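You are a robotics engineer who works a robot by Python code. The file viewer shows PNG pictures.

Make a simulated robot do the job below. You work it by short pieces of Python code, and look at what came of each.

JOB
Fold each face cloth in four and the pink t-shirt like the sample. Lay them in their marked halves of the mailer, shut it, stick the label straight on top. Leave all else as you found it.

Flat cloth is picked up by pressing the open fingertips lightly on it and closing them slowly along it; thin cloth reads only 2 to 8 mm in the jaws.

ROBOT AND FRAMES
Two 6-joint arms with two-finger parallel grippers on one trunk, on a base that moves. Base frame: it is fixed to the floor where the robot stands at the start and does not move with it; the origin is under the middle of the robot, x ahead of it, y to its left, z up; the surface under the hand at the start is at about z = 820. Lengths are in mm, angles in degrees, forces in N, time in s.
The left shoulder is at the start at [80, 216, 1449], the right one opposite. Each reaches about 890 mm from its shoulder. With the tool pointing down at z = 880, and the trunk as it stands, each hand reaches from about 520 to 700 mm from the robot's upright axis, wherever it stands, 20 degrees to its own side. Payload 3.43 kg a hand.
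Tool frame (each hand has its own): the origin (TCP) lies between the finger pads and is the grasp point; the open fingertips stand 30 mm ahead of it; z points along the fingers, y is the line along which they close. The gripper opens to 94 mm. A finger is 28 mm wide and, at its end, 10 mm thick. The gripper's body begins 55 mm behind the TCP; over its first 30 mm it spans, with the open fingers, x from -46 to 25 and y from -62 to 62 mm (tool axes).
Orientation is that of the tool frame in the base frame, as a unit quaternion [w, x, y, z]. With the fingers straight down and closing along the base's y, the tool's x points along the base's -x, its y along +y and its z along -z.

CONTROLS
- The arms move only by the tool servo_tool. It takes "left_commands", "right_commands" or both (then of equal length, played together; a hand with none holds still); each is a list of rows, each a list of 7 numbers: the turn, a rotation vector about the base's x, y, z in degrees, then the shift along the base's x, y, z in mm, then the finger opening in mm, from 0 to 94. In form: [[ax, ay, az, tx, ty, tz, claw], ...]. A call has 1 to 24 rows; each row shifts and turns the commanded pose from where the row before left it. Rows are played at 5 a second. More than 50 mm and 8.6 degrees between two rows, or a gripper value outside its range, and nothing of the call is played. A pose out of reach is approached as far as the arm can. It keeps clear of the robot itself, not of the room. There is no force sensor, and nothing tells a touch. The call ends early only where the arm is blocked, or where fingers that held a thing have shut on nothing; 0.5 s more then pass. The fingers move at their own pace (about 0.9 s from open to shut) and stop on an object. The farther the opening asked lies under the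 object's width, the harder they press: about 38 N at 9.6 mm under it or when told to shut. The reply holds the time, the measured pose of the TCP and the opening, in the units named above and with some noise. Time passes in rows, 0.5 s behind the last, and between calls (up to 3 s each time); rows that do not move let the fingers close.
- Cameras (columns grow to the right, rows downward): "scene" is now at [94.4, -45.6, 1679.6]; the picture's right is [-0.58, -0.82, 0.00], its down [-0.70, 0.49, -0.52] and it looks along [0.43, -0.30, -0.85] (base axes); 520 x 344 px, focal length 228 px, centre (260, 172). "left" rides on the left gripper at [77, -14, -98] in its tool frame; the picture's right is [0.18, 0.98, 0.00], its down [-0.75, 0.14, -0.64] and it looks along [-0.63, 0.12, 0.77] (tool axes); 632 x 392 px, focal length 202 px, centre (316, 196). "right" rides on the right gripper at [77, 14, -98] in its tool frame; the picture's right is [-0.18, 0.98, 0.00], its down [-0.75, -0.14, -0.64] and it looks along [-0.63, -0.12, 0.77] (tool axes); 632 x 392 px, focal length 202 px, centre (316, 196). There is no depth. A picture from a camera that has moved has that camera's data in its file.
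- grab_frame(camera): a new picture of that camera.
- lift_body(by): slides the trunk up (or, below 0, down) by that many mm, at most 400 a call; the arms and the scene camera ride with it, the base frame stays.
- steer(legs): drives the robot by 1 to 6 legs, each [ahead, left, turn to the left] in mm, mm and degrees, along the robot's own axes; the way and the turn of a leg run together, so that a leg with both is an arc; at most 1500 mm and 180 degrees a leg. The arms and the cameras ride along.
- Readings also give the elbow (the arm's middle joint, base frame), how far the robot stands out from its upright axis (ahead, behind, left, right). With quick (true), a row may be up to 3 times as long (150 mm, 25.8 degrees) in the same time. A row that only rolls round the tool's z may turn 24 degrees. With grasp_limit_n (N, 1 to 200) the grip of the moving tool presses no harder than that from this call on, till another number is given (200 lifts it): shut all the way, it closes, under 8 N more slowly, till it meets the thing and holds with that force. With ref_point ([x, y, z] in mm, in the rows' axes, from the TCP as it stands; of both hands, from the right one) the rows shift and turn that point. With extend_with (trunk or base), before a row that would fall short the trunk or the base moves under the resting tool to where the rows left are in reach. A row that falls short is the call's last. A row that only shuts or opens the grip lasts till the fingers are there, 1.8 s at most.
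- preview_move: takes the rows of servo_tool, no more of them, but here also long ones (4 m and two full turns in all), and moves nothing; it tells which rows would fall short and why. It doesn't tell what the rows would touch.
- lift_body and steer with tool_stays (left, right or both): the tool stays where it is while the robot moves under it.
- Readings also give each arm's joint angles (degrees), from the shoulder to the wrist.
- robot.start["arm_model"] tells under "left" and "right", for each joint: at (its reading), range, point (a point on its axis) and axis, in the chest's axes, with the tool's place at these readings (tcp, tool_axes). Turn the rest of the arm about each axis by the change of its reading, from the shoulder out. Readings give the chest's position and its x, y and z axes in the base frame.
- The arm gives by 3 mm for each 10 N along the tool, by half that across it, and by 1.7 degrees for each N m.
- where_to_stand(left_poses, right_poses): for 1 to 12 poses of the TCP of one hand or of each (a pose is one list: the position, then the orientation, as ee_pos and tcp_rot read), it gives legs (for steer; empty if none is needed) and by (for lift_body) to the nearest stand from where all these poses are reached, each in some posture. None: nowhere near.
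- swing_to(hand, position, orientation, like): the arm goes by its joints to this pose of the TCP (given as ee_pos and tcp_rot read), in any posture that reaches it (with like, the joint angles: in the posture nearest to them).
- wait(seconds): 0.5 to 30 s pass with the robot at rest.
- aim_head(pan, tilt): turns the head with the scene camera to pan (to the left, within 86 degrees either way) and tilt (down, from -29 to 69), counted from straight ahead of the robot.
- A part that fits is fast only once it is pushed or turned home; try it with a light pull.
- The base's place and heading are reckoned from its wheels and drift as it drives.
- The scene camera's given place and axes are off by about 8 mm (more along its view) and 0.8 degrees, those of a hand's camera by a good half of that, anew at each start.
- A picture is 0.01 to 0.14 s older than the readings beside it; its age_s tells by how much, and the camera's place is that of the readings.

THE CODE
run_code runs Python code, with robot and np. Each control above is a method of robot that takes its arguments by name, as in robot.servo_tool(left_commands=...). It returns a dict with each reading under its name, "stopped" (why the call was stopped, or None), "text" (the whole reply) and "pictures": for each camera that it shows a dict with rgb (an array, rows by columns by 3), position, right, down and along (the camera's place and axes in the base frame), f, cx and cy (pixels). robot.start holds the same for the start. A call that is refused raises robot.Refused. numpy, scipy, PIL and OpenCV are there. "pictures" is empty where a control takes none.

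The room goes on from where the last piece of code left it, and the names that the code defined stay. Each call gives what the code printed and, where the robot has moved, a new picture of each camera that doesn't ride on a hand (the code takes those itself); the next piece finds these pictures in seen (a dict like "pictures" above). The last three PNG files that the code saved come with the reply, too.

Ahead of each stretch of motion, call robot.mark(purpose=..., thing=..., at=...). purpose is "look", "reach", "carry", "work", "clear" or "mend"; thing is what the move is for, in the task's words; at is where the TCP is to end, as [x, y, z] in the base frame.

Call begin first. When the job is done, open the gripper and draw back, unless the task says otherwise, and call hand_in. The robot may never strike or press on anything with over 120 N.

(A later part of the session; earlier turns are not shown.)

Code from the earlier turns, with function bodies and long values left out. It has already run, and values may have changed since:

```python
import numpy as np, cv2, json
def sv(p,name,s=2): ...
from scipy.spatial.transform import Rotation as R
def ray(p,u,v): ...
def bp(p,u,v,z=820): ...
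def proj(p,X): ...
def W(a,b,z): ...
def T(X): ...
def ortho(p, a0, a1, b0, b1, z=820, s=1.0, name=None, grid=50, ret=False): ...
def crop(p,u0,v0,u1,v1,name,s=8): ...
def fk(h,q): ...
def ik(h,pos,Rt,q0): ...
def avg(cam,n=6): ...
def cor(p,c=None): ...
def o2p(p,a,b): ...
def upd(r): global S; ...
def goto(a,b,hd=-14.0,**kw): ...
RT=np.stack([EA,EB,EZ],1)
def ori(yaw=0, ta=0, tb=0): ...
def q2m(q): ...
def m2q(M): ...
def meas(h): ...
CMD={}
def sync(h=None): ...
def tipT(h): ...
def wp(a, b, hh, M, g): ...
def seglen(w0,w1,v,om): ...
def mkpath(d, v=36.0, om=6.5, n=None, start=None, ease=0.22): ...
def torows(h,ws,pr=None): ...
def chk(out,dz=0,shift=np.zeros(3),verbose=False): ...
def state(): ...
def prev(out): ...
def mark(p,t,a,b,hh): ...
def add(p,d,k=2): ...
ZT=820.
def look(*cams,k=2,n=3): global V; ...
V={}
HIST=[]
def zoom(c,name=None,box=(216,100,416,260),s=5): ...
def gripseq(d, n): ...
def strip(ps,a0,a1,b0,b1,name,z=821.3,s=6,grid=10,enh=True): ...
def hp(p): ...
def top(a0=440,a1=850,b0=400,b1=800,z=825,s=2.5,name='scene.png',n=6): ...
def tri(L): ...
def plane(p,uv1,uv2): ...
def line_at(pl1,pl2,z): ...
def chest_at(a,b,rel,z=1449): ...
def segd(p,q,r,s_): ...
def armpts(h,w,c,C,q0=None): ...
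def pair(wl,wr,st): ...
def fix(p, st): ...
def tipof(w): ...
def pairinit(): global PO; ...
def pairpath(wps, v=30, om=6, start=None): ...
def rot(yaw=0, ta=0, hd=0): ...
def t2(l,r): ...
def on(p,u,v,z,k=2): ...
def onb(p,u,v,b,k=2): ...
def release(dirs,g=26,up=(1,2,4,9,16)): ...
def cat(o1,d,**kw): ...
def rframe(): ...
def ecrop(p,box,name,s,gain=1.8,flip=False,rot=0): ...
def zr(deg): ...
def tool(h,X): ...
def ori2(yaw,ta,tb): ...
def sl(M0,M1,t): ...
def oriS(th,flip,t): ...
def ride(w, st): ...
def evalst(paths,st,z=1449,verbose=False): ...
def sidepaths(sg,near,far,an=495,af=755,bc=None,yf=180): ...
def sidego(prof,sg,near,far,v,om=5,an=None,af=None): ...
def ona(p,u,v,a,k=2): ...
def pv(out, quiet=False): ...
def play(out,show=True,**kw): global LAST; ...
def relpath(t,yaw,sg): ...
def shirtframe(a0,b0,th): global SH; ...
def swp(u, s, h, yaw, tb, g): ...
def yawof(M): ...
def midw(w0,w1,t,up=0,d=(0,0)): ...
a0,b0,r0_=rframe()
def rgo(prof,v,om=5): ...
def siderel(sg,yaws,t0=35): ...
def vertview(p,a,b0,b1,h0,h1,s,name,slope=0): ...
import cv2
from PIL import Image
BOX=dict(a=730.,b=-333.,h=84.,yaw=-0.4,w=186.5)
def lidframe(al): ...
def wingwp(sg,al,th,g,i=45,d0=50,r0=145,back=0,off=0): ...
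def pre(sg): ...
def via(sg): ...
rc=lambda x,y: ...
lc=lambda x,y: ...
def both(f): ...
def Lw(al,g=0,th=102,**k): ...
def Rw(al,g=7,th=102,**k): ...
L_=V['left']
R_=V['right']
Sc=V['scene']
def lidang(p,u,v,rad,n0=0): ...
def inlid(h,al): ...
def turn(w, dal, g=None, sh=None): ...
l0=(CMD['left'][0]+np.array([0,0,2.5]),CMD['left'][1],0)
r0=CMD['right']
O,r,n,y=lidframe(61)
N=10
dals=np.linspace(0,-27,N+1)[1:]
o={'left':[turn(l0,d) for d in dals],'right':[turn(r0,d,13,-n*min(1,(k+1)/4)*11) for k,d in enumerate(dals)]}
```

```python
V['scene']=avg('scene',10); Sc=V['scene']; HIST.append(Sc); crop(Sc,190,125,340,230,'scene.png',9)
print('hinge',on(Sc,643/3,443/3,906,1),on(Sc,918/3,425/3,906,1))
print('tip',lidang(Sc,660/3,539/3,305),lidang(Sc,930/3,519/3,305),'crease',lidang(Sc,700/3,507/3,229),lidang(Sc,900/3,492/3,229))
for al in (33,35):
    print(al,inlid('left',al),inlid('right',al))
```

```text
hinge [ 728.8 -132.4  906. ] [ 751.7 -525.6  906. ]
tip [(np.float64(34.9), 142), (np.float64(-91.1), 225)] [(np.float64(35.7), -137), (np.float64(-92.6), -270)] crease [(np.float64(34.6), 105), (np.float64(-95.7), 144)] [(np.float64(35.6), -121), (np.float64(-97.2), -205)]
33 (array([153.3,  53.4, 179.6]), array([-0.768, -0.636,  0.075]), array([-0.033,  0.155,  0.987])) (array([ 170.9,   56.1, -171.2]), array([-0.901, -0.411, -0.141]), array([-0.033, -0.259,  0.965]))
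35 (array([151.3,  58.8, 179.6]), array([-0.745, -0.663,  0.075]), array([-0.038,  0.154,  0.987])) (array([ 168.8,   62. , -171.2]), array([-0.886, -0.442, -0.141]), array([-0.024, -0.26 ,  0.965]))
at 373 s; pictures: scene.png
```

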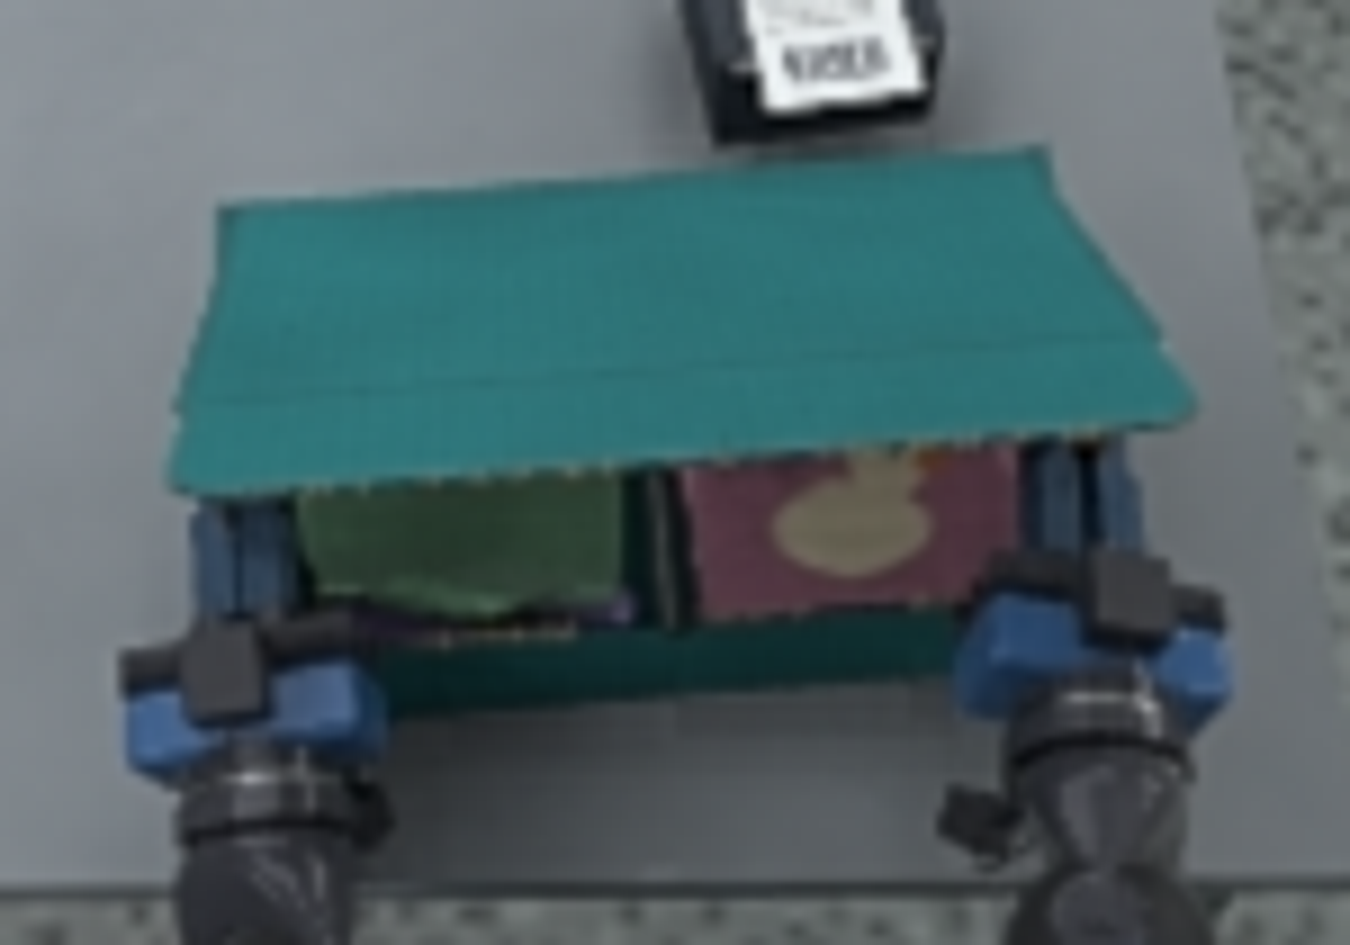

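```python
BOX.update(a=740.2,b=-330.5,yaw=3.1); AL=35.
def handpts(w,h='right'):
    p,M,g=w; P=[]
    for s in (-1,1):
        for z in np.linspace(30,-55,8):
            t=10 if z>8 else 17
            for x in (-14,0,14):
                for yy in (g/2,g/2+t): P.append((x,s*yy,z))
    for z in (-55,-85,-110):
        for x in (-25,0,25):
            for yy in (-62,-30,0,30,62): P.append((x,yy,z))
        for yy in (-18,18): P.append((-46,yy,z))
    cy=14 if h=='right' else -14
    for dx in (-18,18):
        for dy in (-18,18):
            for dz in (-22,8): P.append((77+dx,cy+dy,-98+dz))
    return (p+np.array(P,float)@M.T)@RT-[0,0,ZT]
def rectd(X,O,u,v,u0,u1,v0,v1):
    D=X-O; a=np.clip(D@u,u0,u1); b=np.clip(D@v,v0,v1); return np.linalg.norm(D-a[:,None]*u-b[:,None]*v,axis=1).min()
def boxd(w,al,psi,h='right',wings=True):
    X=handpts(w,h); O,r,n,y=lidframe(al); O0,r0,n0,_=lidframe(0); P=np.radians(psi); f=r*np.cos(P)+n*np.sin(P)
    d=dict(lid=rectd(X,O,r,y,0,229,-188,188),flap=rectd(X,O+229*r,f,y,0,76,-182,182),front=rectd(X,O0+234*r0,n0,y,-1,84,-197,197),
           side=min(rectd(X,O0+s*yy*y,r0,n0,0,235,-1,84) for s in (-1,1) for yy in (189,197)),table=X[:,2].min())
    if wings: d['wing']=min(rectd(X,O+s*186*y,r,n,60,200,0,72) for s in (-1,1))
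    return {k:round(float(v)) for k,v in d.items()}
def boxM(yaw,lam): return RT@zr(BOX['yaw'])@RT.T@ori2(yaw,lam,0)
def flapwp(al,psi,lam,g,x=45,clear=0,yy=0):
    # the near fingertip lies on the flap's outer face, x from the crease
    O,r,n,y=lidframe(al); P=np.radians(psi); f=r*np.cos(P)+n*np.sin(P); no=r*np.sin(P)-n*np.cos(P)
    M=boxM(90,lam); Z=RT.T@M; e=Z[:,1]*np.sign(Z[:,1]@r0_); # e: from the middle toward the near finger
    off=g/2+(10 if e@no<0 else 0)
    C=O+229*r+x*f+(3.3+clear)*no+yy*y
    return wp(*(C-off*e),M,g)
r0_=lidframe(0)[1]
p,M,g=CMD['right']
w1=(p-12*M[:,2],M,34); w2=(p-50*M[:,2]+np.array([0,0,4]),sl(M,ori2(-10,72,0),.5),30)
w3=wp(474,-480,185,ori2(8,58,0),20); w4=wp(462,-425,268,ori2(48,42,0),20); w5=wp(500,-365,300,ori2(85,29,0),55); w6=flapwp(AL,0,25,72,x=50,clear=8)
o=mkpath({'right':[w1,w2,w3,w4,w5,w6]},v=[5,22,36,36,30,16],om=7.5)
for w in o['right']: print((T(tipof(w))-[0,0,ZT]).round(),round(w[2]),boxd(w,AL,0))
chk(o,verbose=True); r=pv(o)
print(evalst({'left':[CMD['left']]*len(o['right']),'right':o['right']},rframe())[2])
```

```text
[ 573. -510.  131.] 17 {'lid': 46, 'flap': 56, 'front': 35, 'side': 29, 'table': 56, 'wing': 1}
[ 570. -509.  132.] 24 {'lid': 46, 'flap': 58, 'front': 34, 'side': 29, 'table': 56, 'wing': 2}
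[ 564. -509.  132.] 32 {'lid': 48, 'flap': 60, 'front': 33, 'side': 29, 'table': 57, 'wing': 1}
[ 551. -507.  134.] 33 {'lid': 54, 'flap': 63, 'front': 34, 'side': 31, 'table': 63, 'wing': 1}
[ 528. -505.  139.] 30 {'lid': 64, 'flap': 65, 'front': 36, 'side': 36, 'table': 73, 'wing': 19}
[ 512. -501.  145.] 28 {'lid': 69, 'flap': 69, 'front': 45, 'side': 46, 'table': 89, 'wing': 35}
[ 497. -495.  156.] 26 {'lid': 73, 'flap': 70, 'front': 62, 'side': 64, 'table': 111, 'wing': 53}
[ 484. -489.  169.] 23 {'lid': 78, 'flap': 69, 'front': 79, 'side': 84, 'table': 135, 'wing': 70}
[ 475. -482.  182.] 21 {'lid': 80, 'flap': 61, 'front': 95, 'side': 102, 'table': 159, 'wing': 86}
[ 472. -475.  194.] 20 {'lid': 79, 'flap': 50, 'front': 107, 'side': 118, 'table': 178, 'wing': 96}
[ 469. -467.  208.] 20 {'lid': 80, 'flap': 39, 'front': 121, 'side': 135, 'table': 193, 'wing': 108}
[ 466. -459.  223.] 20 {'lid': 84, 'flap': 26, 'front': 136, 'side': 152, 'table': 207, 'wing': 121}
[ 464. -450.  238.] 20 {'lid': 89, 'flap': 18, 'front': 150, 'side': 170, 'table': 221, 'wing': 133}
[ 463. -440.  251.] 20 {'lid': 95, 'flap': 19, 'front': 163, 'side': 187, 'table': 234, 'wing': 144}
[ 462. -431.  262.] 20 {'lid': 101, 'flap': 26, 'front': 174, 'side': 202, 'table': 246, 'wing': 155}
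[ 462. -421.  271.] 22 {'lid': 105, 'flap': 30, 'front': 182, 'side': 214, 'table': 254, 'wing': 162}
[ 465. -411.  279.] 28 {'lid': 107, 'flap': 34, 'front': 188, 'side': 226, 'table': 261, 'wing': 168}
[ 471. -399.  286.] 34 {'lid': 108, 'flap': 36, 'front': 193, 'side': 236, 'table': 268, 'wing': 173}
[ 479. -388.  292.] 40 {'lid': 107, 'flap': 36, 'front': 197, 'side': 245, 'table': 274, 'wing': 179}
[ 487. -377.  297.] 46 {'lid': 106, 'flap': 35, 'front': 200, 'side': 251, 'table': 278, 'wing': 186}
[ 496. -368.  300.] 52 {'lid': 104, 'flap': 33, 'front': 201, 'side': 255, 'table': 281, 'wing': 192}
[ 505. -361.  300.] 57 {'lid': 101, 'flap': 29, 'front': 199, 'side': 256, 'table': 281, 'wing': 195}
[ 515. -355.  297.] 60 {'lid': 93, 'flap': 22, 'front': 195, 'side': 256, 'table': 278, 'wing': 196}
[ 527. -350.  292.] 64 {'lid': 83, 'flap': 14, 'front': 189, 'side': 254, 'table': 273, 'wing': 196}
[ 540. -345.  286.] 67 {'lid': 70, 'flap': 12, 'front': 181, 'side': 251, 'table': 266, 'wing': 196}
[ 553. -342.  277.] 70 {'lid': 56, 'flap': 12, 'front': 173, 'side': 246, 'table': 258, 'wing': 191}
[ 560. -340.  273.] 72 {'lid': 49, 'flap': 11, 'front': 169, 'side': 243, 'table': 253, 'wing': 188}
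right rows 27 err 7.0 [20, 21, 22, 23] min [ -38.  -35.   97. -102. -115.  -68.] max [-17.  14. 146. -13. -21. 118.] step [ 2.  5.  6. 18.  9. 21.]
[[ -17.   -21.    97.  -102.   -22.   118.     0. ]
 [ -17.   -21.    97.  -102.   -22.   118.     0. ]
 [ -18.   -22.    98.  -102.   -23.   118.     0. ]
 [ -18.   -24.   101.   -96.   -22.   111.     0. ]
 [ -20.   -28.   106.   -86.   -21.   102.     0. ]
 [ -21.   -31.   112.   -68.   -22.    80.     0. ]
 [ -23.   -33.   118.   -52.   -27.    60.     0. ]
 [ -25.   -35.   124.   -41.   -35.    45.     0. ]
 [ -27.   -35.   130.   -34.   -44.    33.     0. ]
 [ -28.   -34.   133.   -29.   -51.    23.     0. ]
 [ -30.   -32.   137.   -26.   -57.    14.     0. ]
 [ -31.   -30.   140.   -25.   -65.     6.     0. ]
 [ -33.   -27.   143.   -24.   -73.    -1.     0. ]
 [ -35.   -23.   144.   -23.   -81.    -9.     0. ]
 [ -37.   -19.   145.   -23.   -89.   -16.     0. ]
 [ -38.   -15.   146.   -23.   -95.   -23.     0. ]
 [ -38.   -11.   145.   -22.  -100.   -30.     0. ]
 [ -38.    -7.   144.   -21.  -105.   -38.     0. ]
 [ -38.    -2.   142.   -21.  -110.   -45.     0. ]
 [ -38.     2.   140.   -20.  -114.   -51.     0. ]
 [ -38.     5.   137.   -19.  -115.   -58.     4.1]
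 [ -37.     7.   135.   -19.  -115.   -61.     7. ]
 [ -37.     9.   132.   -17.  -115.   -63.     6.1]
 [ -36.    11.   129.   -16.  -115.   -64.     3.8]
 [ -35.    13.   126.   -15.  -115.   -66.     0. ]
 [ -34.    14.   123.   -14.  -113.   -67.     0. ]
 [ -33.    14.   121.   -13.  -112.   -68.     0. ]]
PV: right hand would fall short: row 19, 20, 21 (row 19: joint 5 at its end (1 is at the shoulder); short by 5.0 mm and 2.0 degrees; another posture of the arm reaches the last pose; with extend_with the robot looks for a place from which the rows are in reach)
(np.float64(65.37186375301108), np.float64(-331.63612503685084), -0.5999999999999996) err 6.9 dmin 299 | l [-20, -15, 79, 43, 42, -29][-20, -15, 79, 43, 42, -29] | r [-38, -35, 97, -102, -115, -68][-17, 14, 146, -13, -22, 118]
at 373 s; pictures: scene
```

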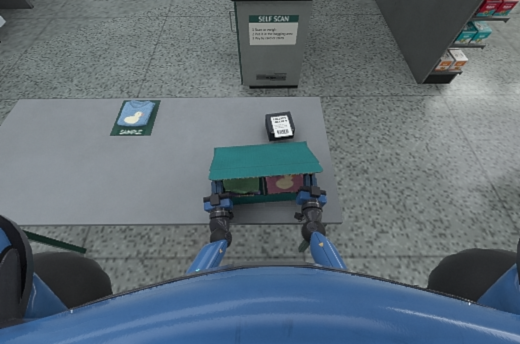

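```python
w5=wp(503,-365,294,ori2(83,35,0),55); w6=flapwp(AL,0,27,72,x=50,clear=8)
o=mkpath({'right':[w1,w2,w3,w4,w5,w6]},v=[4.5,22,36,36,30,16],om=7.8)
print([boxd(w,AL,0)['flap'] for w in o['right']])
mark('reach','mailer flap',560,-340,273)
if chk(o) and 'every row is in reach' in pv(o):
    OO=o['right']
    play({'right':OO[:9]}); look('scene','right')
```

```text
[56, 57, 59, 62, 63, 68, 69, 69, 63, 52, 40, 27, 18, 19, 26, 30, 33, 32, 29, 25, 21, 14, 9, 10, 11, 11]
right rows 26 err 0.0 [] min [ -40.  -35.   97. -102. -111.  -68.] max [-17.  13. 146. -14. -21. 118.] step [ 2.  4.  7. 19.  9. 23.]
PV: every row is in reach
left tip [ 574.5 -159.5  122.3] gap 6.5 meas-cmd [ 0.4 -0.6 -0. ] [-0.  -0.  -0.4] q [ -20.  -16.   79. -137.  -42.  151.]
right tip [ 477.8 -484.3  179. ] gap 20.2 meas-cmd [ 1.3 -1.1 -0.1] [0.2 0.  0. ] q [-26. -35. 129. -34. -42.  35.]
t 375.8 chest z 1449.1
at 376 s; pictures: scene, scene.png, right.png
```

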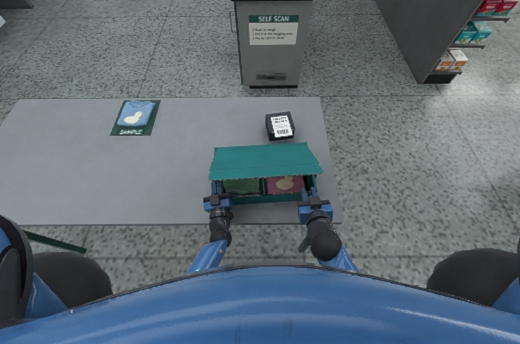

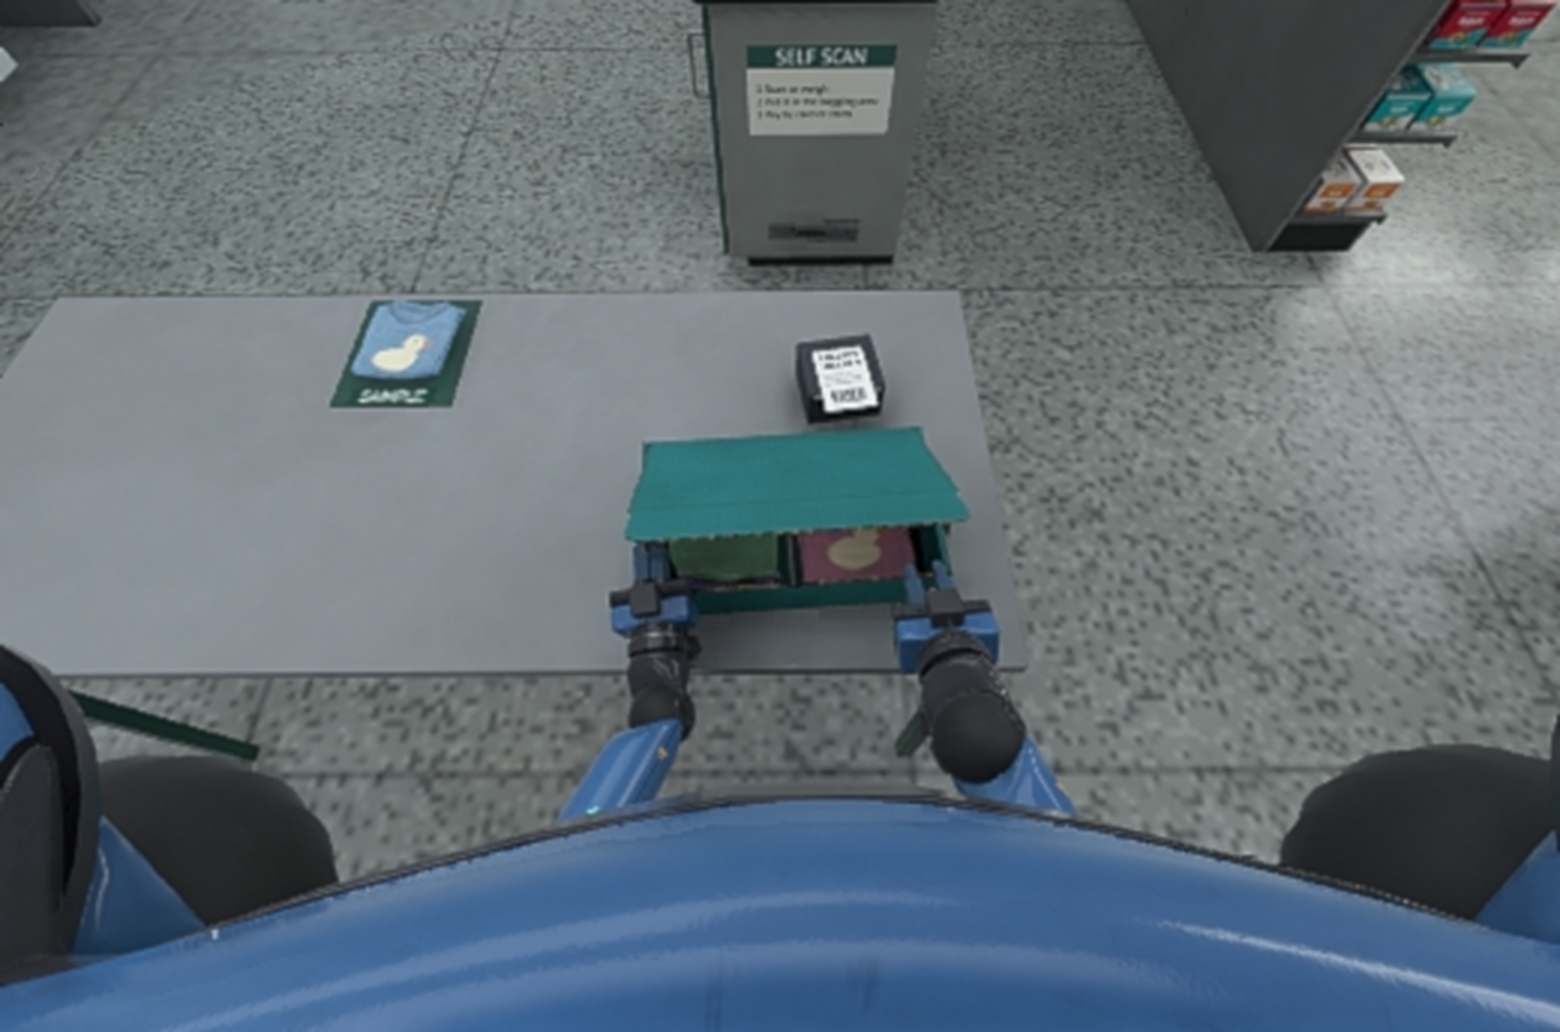

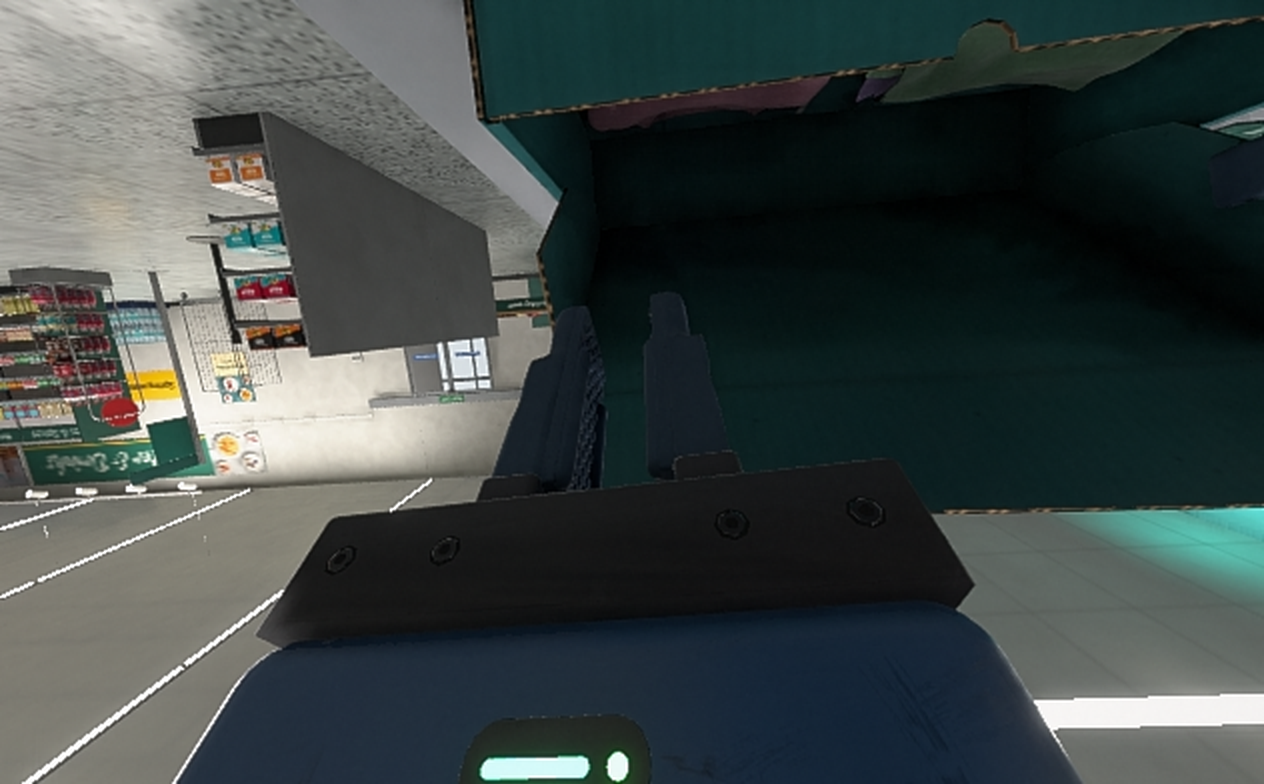

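```python
print(len(OO), OO[9:])
print(BOX,AL)
state()
```

```text
26 [(array([ 318.57390926, -570.28745037, 1028.53532401]), array([[-0.56977092,  0.12459956,  0.81230293],
       [-0.06318383,  0.97887171, -0.19446845],
       [-0.81937104, -0.16212688, -0.54985996]]), np.float64(20.0)), (array([ 318.13586493, -562.38518232, 1044.19222244]), array([[-0.61188654,  0.0404832 ,  0.78990884],
       [-0.1655276 ,  0.97002021, -0.17793653],
       [-0.77343098, -0.23962869, -0.58684122]]), np.float64(20.0)), (array([ 318.4405646 , -553.85923696, 1060.79143824]), array([[-0.64331888, -0.04725887,  0.76413835],
       [-0.26679164,  0.94936894, -0.16589404],
       [-0.71760925, -0.3105885 , -0.62335524]]), np.float64(20.0)), (array([ 319.50476418, -544.80046455, 1077.15704905]), array([[-0.66360179, -0.13732539,  0.73537365],
       [-0.36547414,  0.91722418, -0.15851958],
       [-0.65273373, -0.37395393, -0.65886049]]), np.float64(20.0)), (array([ 321.34388736, -535.30179224, 1092.11358132]), array([[-0.67243445, -0.22838061,  0.70404134],
       [-0.46011155,  0.87406266, -0.15592252],
       [-0.57976656, -0.42878523, -0.6928304 ]]), np.float64(20.0)), (array([ 323.97221548, -525.45827273, 1104.48624462]), array([[-0.66968587, -0.31907411,  0.6706061 ],
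       [-0.54930036,  0.82052448, -0.15814137],
       [-0.49978991, -0.47426921, -0.72476118]]), np.float64(20.0)), (array([ 327.55618479, -515.48852001, 1113.30254691]), array([[-0.64671458, -0.40968762,  0.64336328],
       [-0.6356328 ,  0.75570951, -0.1577152 ],
       [-0.42158179, -0.51093952, -0.74913924]]), np.float64(22.64556048817839)), (array([ 335.23527823, -504.95240355, 1121.00751794]), array([[-0.59884678, -0.498203  ,  0.62703772],
       [-0.71979898,  0.6780722 , -0.14868594],
       [-0.35110106, -0.54038121, -0.76466737]]), np.float64(29.49596920531958)), (array([ 346.70739536, -494.19402626, 1128.05683732]), array([[-0.54062629, -0.58000027,  0.6093627 ],
       [-0.7941839 ,  0.59078598, -0.1422809 ],
       [-0.27747998, -0.56086684, -0.78002131]]), np.float64(36.346377922460775)), (array([ 360.20444334, -484.20401427, 1133.7794813 ]), array([[-0.47291656, -0.6538663 ,  0.59060036],
       [-0.85768438,  0.49514535, -0.13859505],
       [-0.20181039, -0.5720926 , -0.79497335]]), np.float64(43.19678663960196)), (array([ 373.95784556, -475.97420354, 1137.50460498]), array([[-0.39672177, -0.71870562,  0.57102895],
       [-0.90935866,  0.39256873, -0.13768307],
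       [-0.12521452, -0.57389199, -0.80930174]]), np.float64(50.04719535674315)), (array([ 386.3658803 , -470.51764307, 1138.64808388]), array([[-0.32873566, -0.76736087,  0.55053624],
       [-0.942169  ,  0.30670802, -0.13508431],
       [-0.06519547, -0.56310521, -0.82380949]]), np.float64(56.006866986163246)), (array([ 398.95073907, -466.79853355, 1137.78363803]), array([[-0.29837699, -0.79493784,  0.52824711],
       [-0.95320104,  0.27646964, -0.12236144],
       [-0.04877455, -0.54003553, -0.84022775]]), np.float64(59.64168758648763)), (array([ 412.40891655, -464.03980489, 1135.10337892]), array([[-0.26715173, -0.82071895,  0.50502511],
       [-0.96307999,  0.24548391, -0.11051962],
       [-0.03326999, -0.51590508, -0.85599945]]), np.float64(63.27650818681201)), (array([ 426.54047989, -462.50883731, 1130.54639261]), array([[-0.23512934, -0.84464686,  0.48092189],
       [-0.97178387,  0.21381977, -0.0995852 ],
       [-0.01871628, -0.49076754, -0.8710895 ]]), np.float64(66.9113287871364)), (array([ 440.15695947, -462.42338576, 1124.54832391]), array([[-0.20459457, -0.8652547 ,  0.45768479],
       [-0.97882827,  0.18372562, -0.09022256],
       [-0.00602293, -0.46645386, -0.88452503]]), np.float64(70.30281885542885)), (array([ 447.07484462, -462.93730768, 1120.89800256]), array([[-0.18909544, -0.87493162,  0.44579993],
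       [-0.98195871,  0.16848527, -0.08584753],
       [-0.        , -0.4539905 , -0.89100652]]), np.float64(72.0))]
{'a': 740.2, 'b': -330.5, 'h': 84.0, 'yaw': 3.1, 'w': 187.0} 35.0
left tip [ 574.5 -159.5  122.3] gap 6.5 meas-cmd [ 0.4 -0.6 -0. ] [-0.  -0.  -0.4] q [ -20.  -16.   79. -137.  -42.  151.]
right tip [ 477.8 -484.3  179. ] gap 20.2 meas-cmd [ 1.3 -1.1 -0.1] [0.2 0.  0. ] q [-26. -35. 129. -34. -42.  35.]
t 375.8 chest z 1449.1
at 376 s; pictures: none, as the robot has not moved
```

```python
look('scene','left','right')
```

```text
at 376 s; pictures: scene.png, left.png, right.png
```

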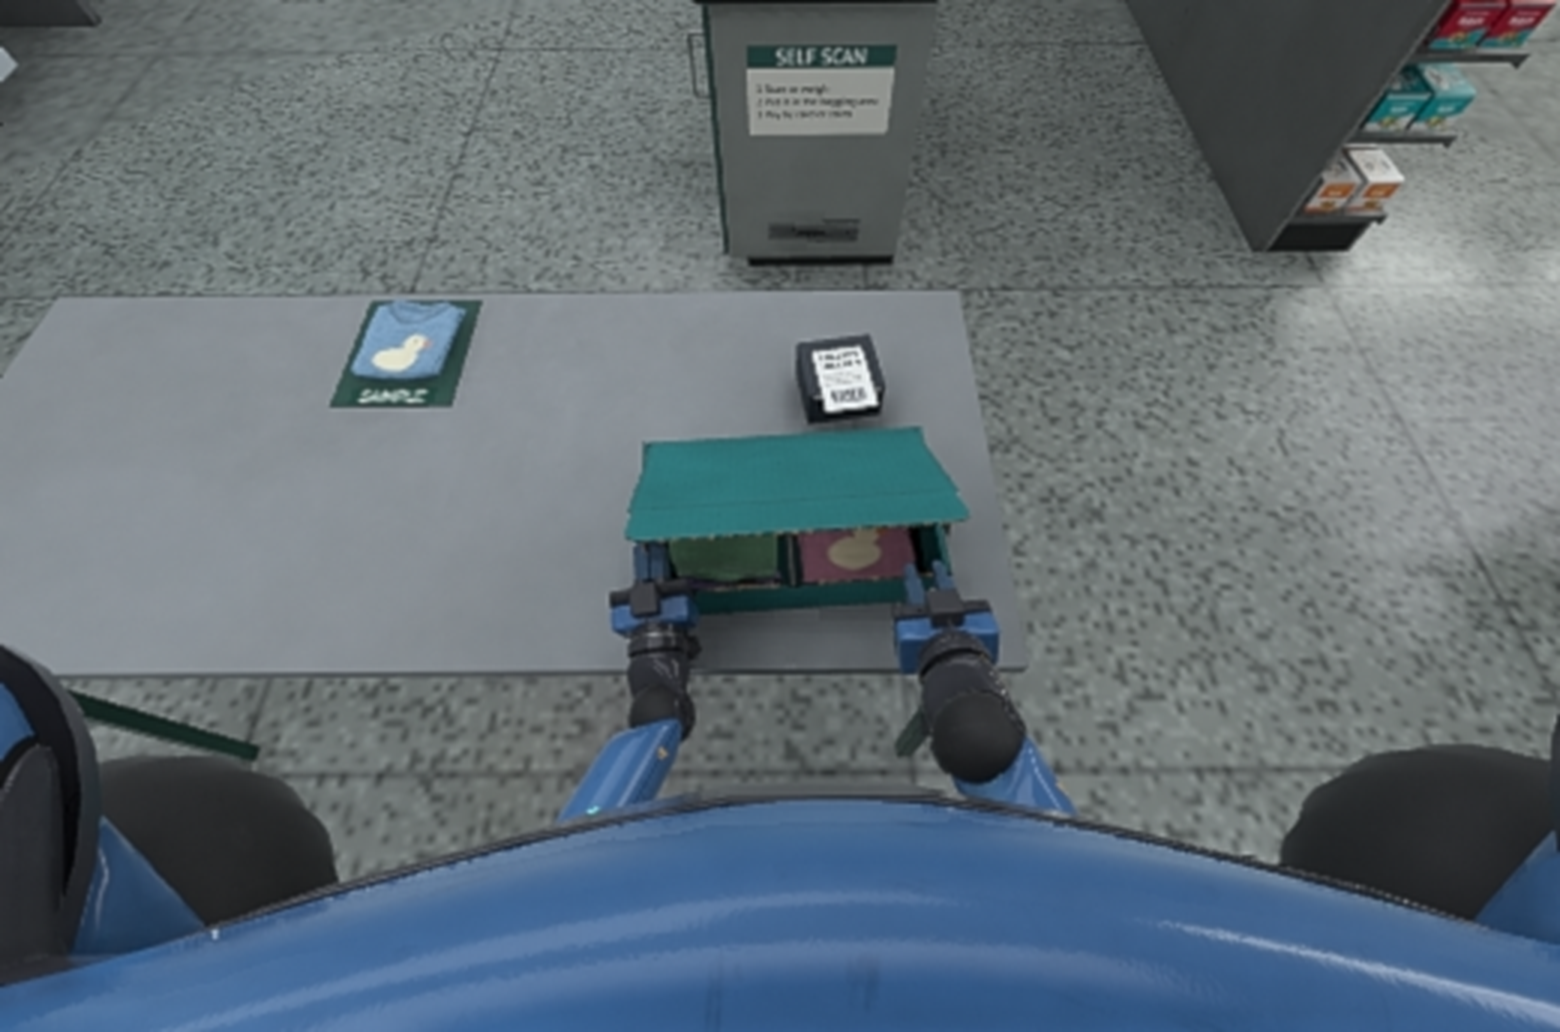

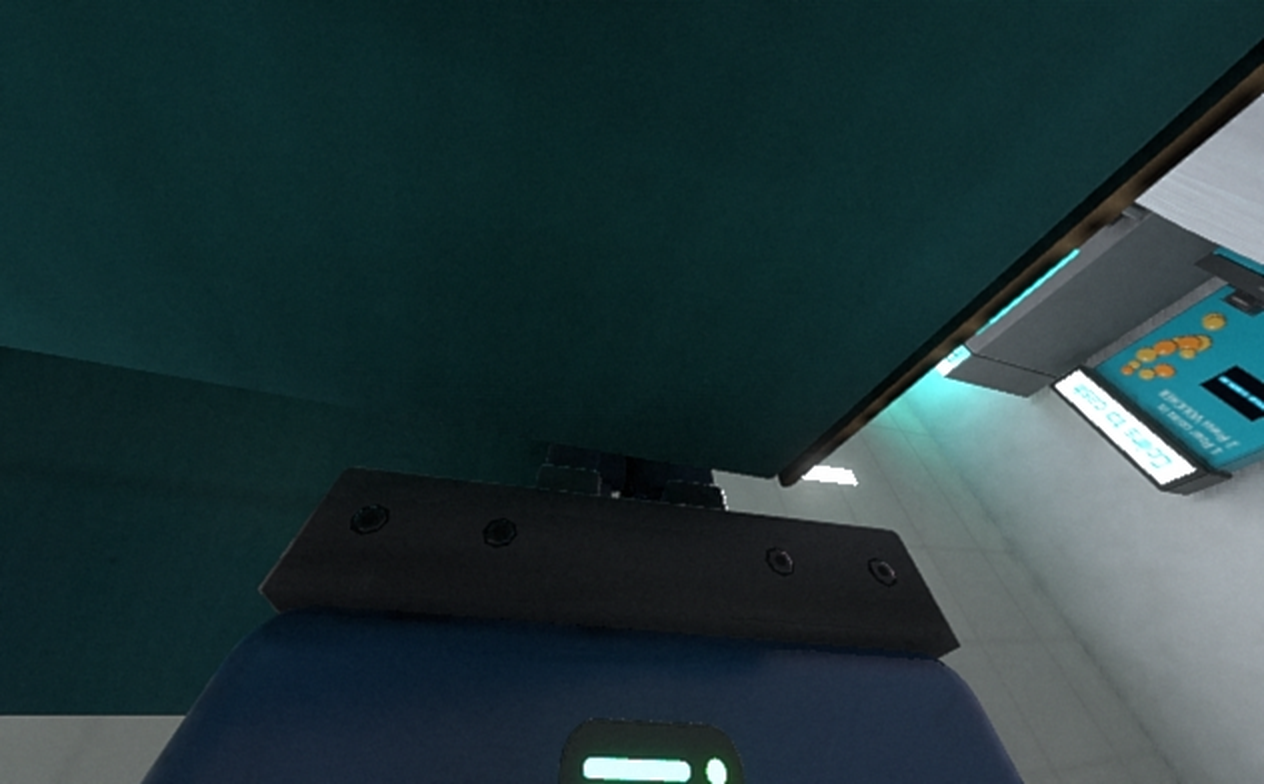

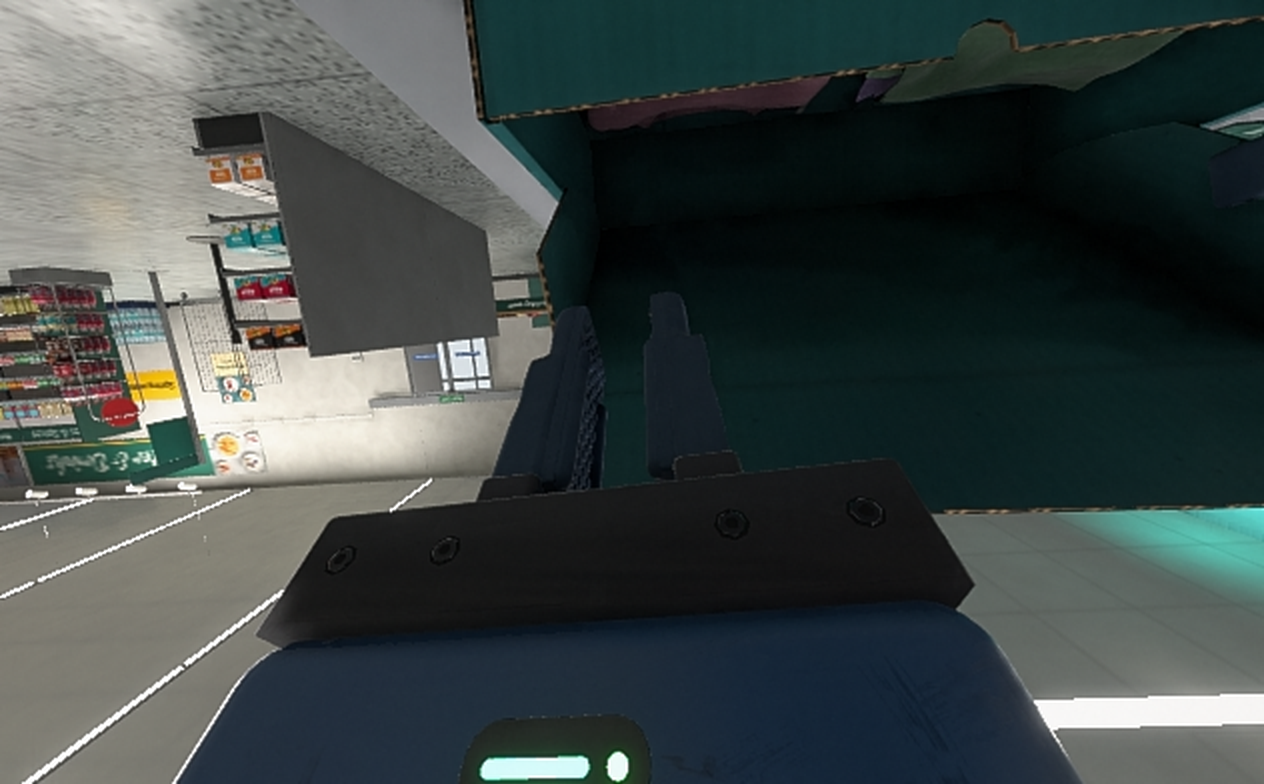

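```python
print(np.abs(CMD['right'][0]-OO[8][0]).max())
for w in OO[8:]: print((T(tipof(w))-[0,0,ZT]).round(),round(float(w[2])),boxd(w,AL,0))
o={'right':OO[9:]}; chk(o); pv(o)
print(boxd(CMD['left'],AL,0,'left',False))
for psi in (0,30,50,60,70,80,90,100,105,108): print(psi,boxd(CMD['left'],AL,psi,'left',False))
```

```text
0.0
[ 476. -483.  179.] 21 {'lid': 80, 'flap': 63, 'front': 92, 'side': 99, 'table': 154, 'wing': 83}
[ 472. -476.  192.] 20 {'lid': 80, 'flap': 52, 'front': 105, 'side': 115, 'table': 175, 'wing': 95}
[ 469. -468.  207.] 20 {'lid': 80, 'flap': 40, 'front': 119, 'side': 132, 'table': 191, 'wing': 107}
[ 466. -460.  222.] 20 {'lid': 83, 'flap': 27, 'front': 134, 'side': 151, 'table': 206, 'wing': 120}
[ 464. -451.  237.] 20 {'lid': 89, 'flap': 18, 'front': 149, 'side': 169, 'table': 221, 'wing': 132}
[ 463. -441.  251.] 20 {'lid': 95, 'flap': 19, 'front': 163, 'side': 187, 'table': 235, 'wing': 144}
[ 462. -431.  263.] 20 {'lid': 101, 'flap': 26, 'front': 174, 'side': 202, 'table': 246, 'wing': 155}
[ 462. -421.  271.] 23 {'lid': 105, 'flap': 30, 'front': 182, 'side': 214, 'table': 254, 'wing': 162}
[ 467. -409.  278.] 29 {'lid': 106, 'flap': 33, 'front': 186, 'side': 226, 'table': 260, 'wing': 168}
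[ 475. -395.  285.] 36 {'lid': 105, 'flap': 32, 'front': 189, 'side': 235, 'table': 265, 'wing': 173}
[ 485. -382.  290.] 43 {'lid': 102, 'flap': 29, 'front': 191, 'side': 242, 'table': 269, 'wing': 179}
[ 496. -371.  293.] 50 {'lid': 100, 'flap': 25, 'front': 191, 'side': 247, 'table': 271, 'wing': 186}
[ 506. -363.  294.] 56 {'lid': 94, 'flap': 21, 'front': 190, 'side': 249, 'table': 272, 'wing': 191}
[ 516. -356.  293.] 60 {'lid': 87, 'flap': 14, 'front': 187, 'side': 250, 'table': 270, 'wing': 193}
[ 528. -350.  289.] 63 {'lid': 78, 'flap': 9, 'front': 183, 'side': 250, 'table': 267, 'wing': 195}
[ 540. -345.  284.] 67 {'lid': 67, 'flap': 10, 'front': 178, 'side': 248, 'table': 263, 'wing': 195}
[ 553. -342.  278.] 70 {'lid': 56, 'flap': 11, 'front': 172, 'side': 245, 'table': 257, 'wing': 191}
[ 559. -340.  274.] 72 {'lid': 50, 'flap': 11, 'front': 169, 'side': 243, 'table': 253, 'wing': 188}
right rows 17 err 0.0 [] min [ -40.  -34.  122.  -30. -111.  -68.] max [-28.  13. 146. -14. -50.  25.] step [ 2.  4.  4.  4.  8. 10.]
PV: every row is in reach
{'lid': 47, 'flap': 78, 'front': 5, 'side': 6, 'table': 11}
0 {'lid': 47, 'flap': 78, 'front': 5, 'side': 6, 'table': 11}
30 {'lid': 47, 'flap': 60, 'front': 5, 'side': 6, 'table': 11}
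50 {'lid': 47, 'flap': 38, 'front': 5, 'side': 6, 'table': 11}
60 {'lid': 47, 'flap': 25, 'front': 5, 'side': 6, 'table': 11}
70 {'lid': 47, 'flap': 12, 'front': 5, 'side': 6, 'table': 11}
80 {'lid': 47, 'flap': 4, 'front': 5, 'side': 6, 'table': 11}
90 {'lid': 47, 'flap': 11, 'front': 5, 'side': 6, 'table': 11}
100 {'lid': 47, 'flap': 15, 'front': 5, 'side': 6, 'table': 11}
105 {'lid': 47, 'flap': 13, 'front': 5, 'side': 6, 'table': 11}
108 {'lid': 47, 'flap': 11, 'front': 5, 'side': 6, 'table': 11}
at 376 s; pictures: scene
```

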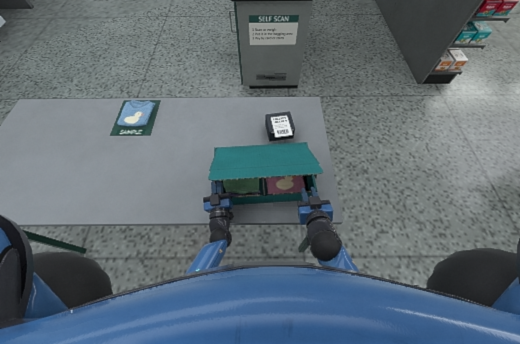

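```python
tp=T(tipof(OO[-1]))
mark('reach','mailer tuck flap',tp[0],tp[1],tp[2]-ZT)
play({'right':OO[9:]})
look('right','scene')
```

```text
left tip [ 574.2 -159.5  122.2] gap 6.5 meas-cmd [ 0.  -0.6 -0.1] [-0.  -0.  -0.4] q [ -20.  -16.   79. -137.  -42.  151.]
right tip [ 560.5 -341.1  273. ] gap 72.9 meas-cmd [ 1.1 -0.7 -1.2] [ 0.   0.  -0.3] q [ -34.   13.  122.  -14. -110.  -68.]
t 379.9 chest z 1449.1
at 380 s; pictures: scene, right.png, scene.png
```

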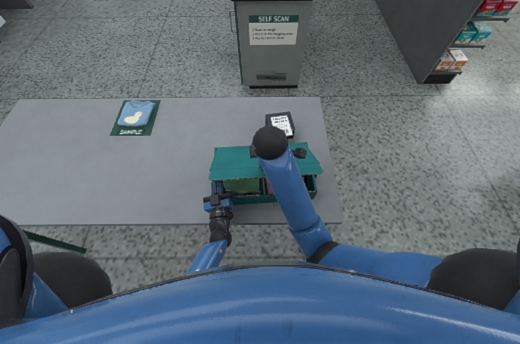

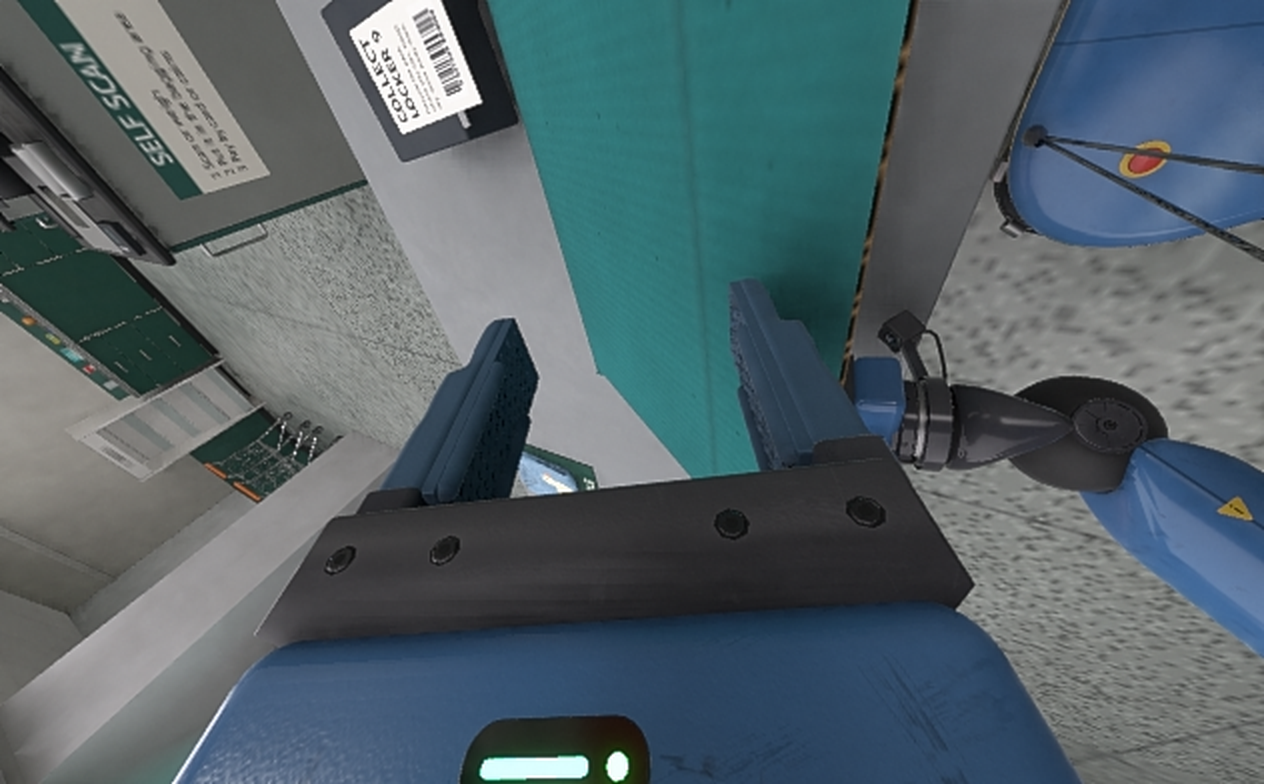

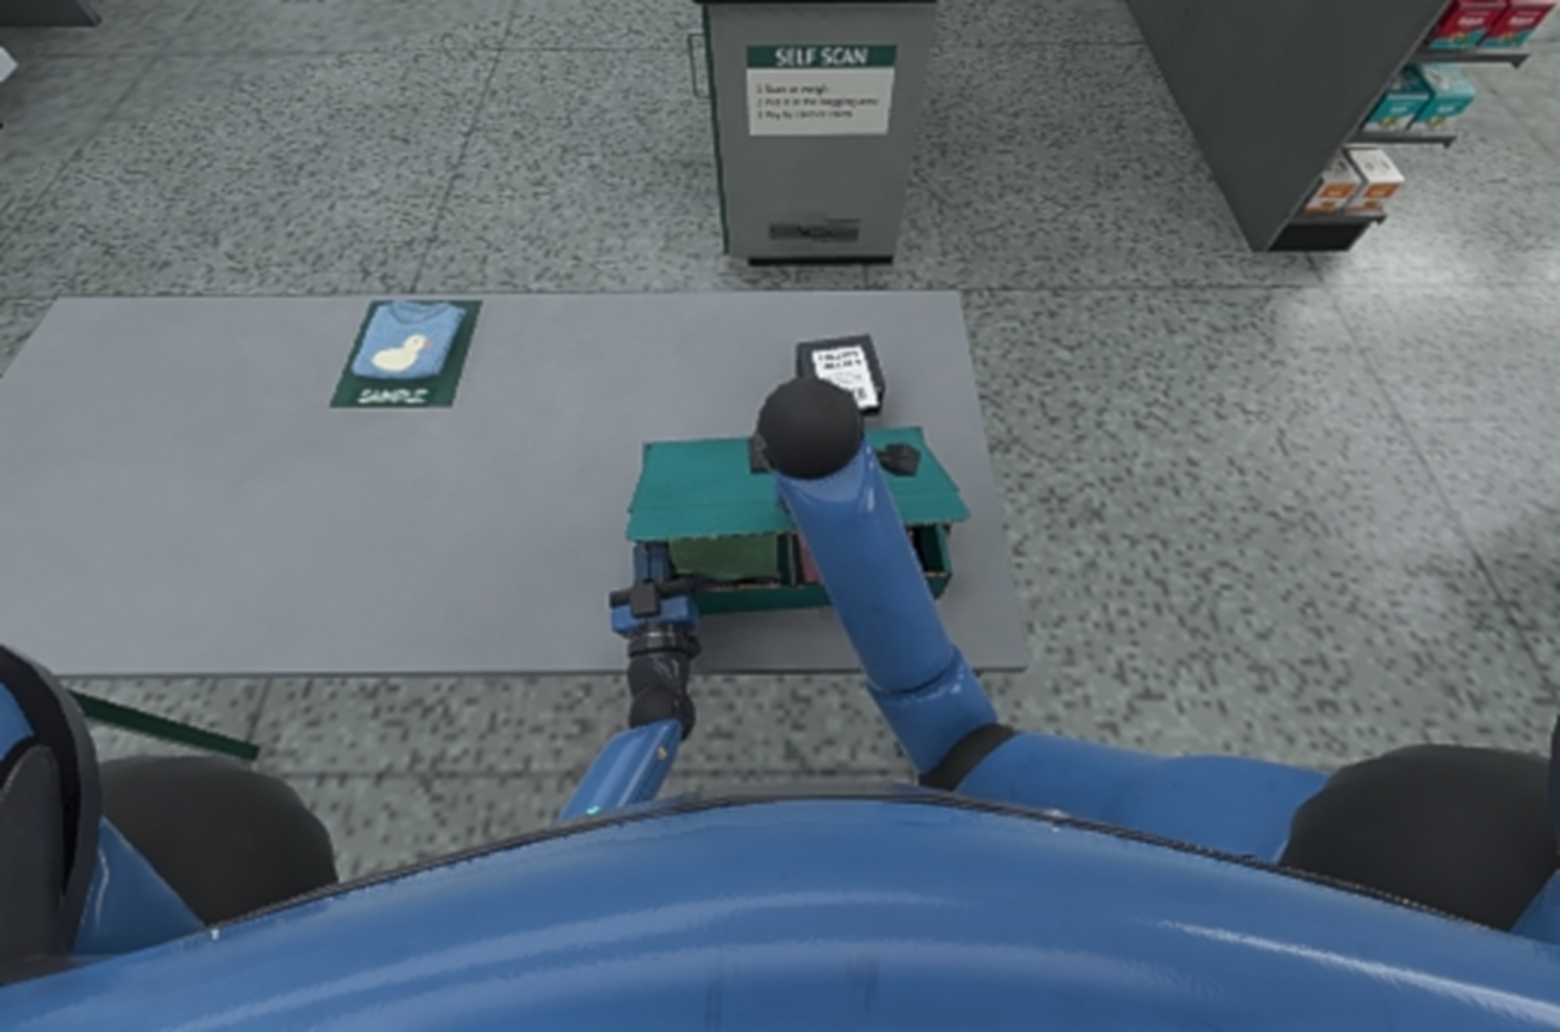

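```python
def boxlines(al,psi):
    O,r,n,y=lidframe(al); O0,r0,n0,_=lidframe(0); P=np.radians(psi); f=r*np.cos(P)+n*np.sin(P)
    C=O+229*r; E=C+76*f; F=O0+234*r0
    return {'hinge':(O-188*y,O+188*y),'crease':(C-188*y,C+188*y),'edge':(E-182*y,E+182*y),'lidL':(O+188*y,C+188*y),'lidR':(O-188*y,C-188*y),
      'front':(F-197*y+[0,0,1],F+197*y+[0,0,1]),'fbot':(F-197*y-[0,0,84],F+197*y-[0,0,84]),'sL':(O0+197*y,F+197*y),'sR':(O0-197*y,F-197*y)}
def ov(p,al,psi,name,k=2,gain=1.0,box=None,s=None):
    q=cor(p); im=cv2.resize(p['rgb'],None,fx=k,fy=k,interpolation=cv2.INTER_CUBIC); im=np.clip(im*gain,0,255).astype(np.uint8).copy()
    for nm,(A,B) in boxlines(al,psi).items():
        X=np.array([(A+(B-A)*t+[0,0,ZT])@RT.T for t in np.linspace(0,1,25)]); ok=(X-q['position'])@q['along']>5
        for uv in proj(q,X[ok])*k:
            if abs(uv).max()<9000: cv2.circle(im,(int(uv[0]),int(uv[1])),1 if k<3 else 2,(255,255,0) if nm in('crease','edge') else (255,0,255),-1)
    if box: im=im[box[1]*k:box[3]*k,box[0]*k:box[2]*k]
    Image.fromarray(im).save(name)
ov(V['right'],AL,0,'a.png'); ov(V['scene'],AL,0,'b.png',k=8,box=(190,120,350,230))
```

```text
at 380 s; pictures: a.png, b.png
```

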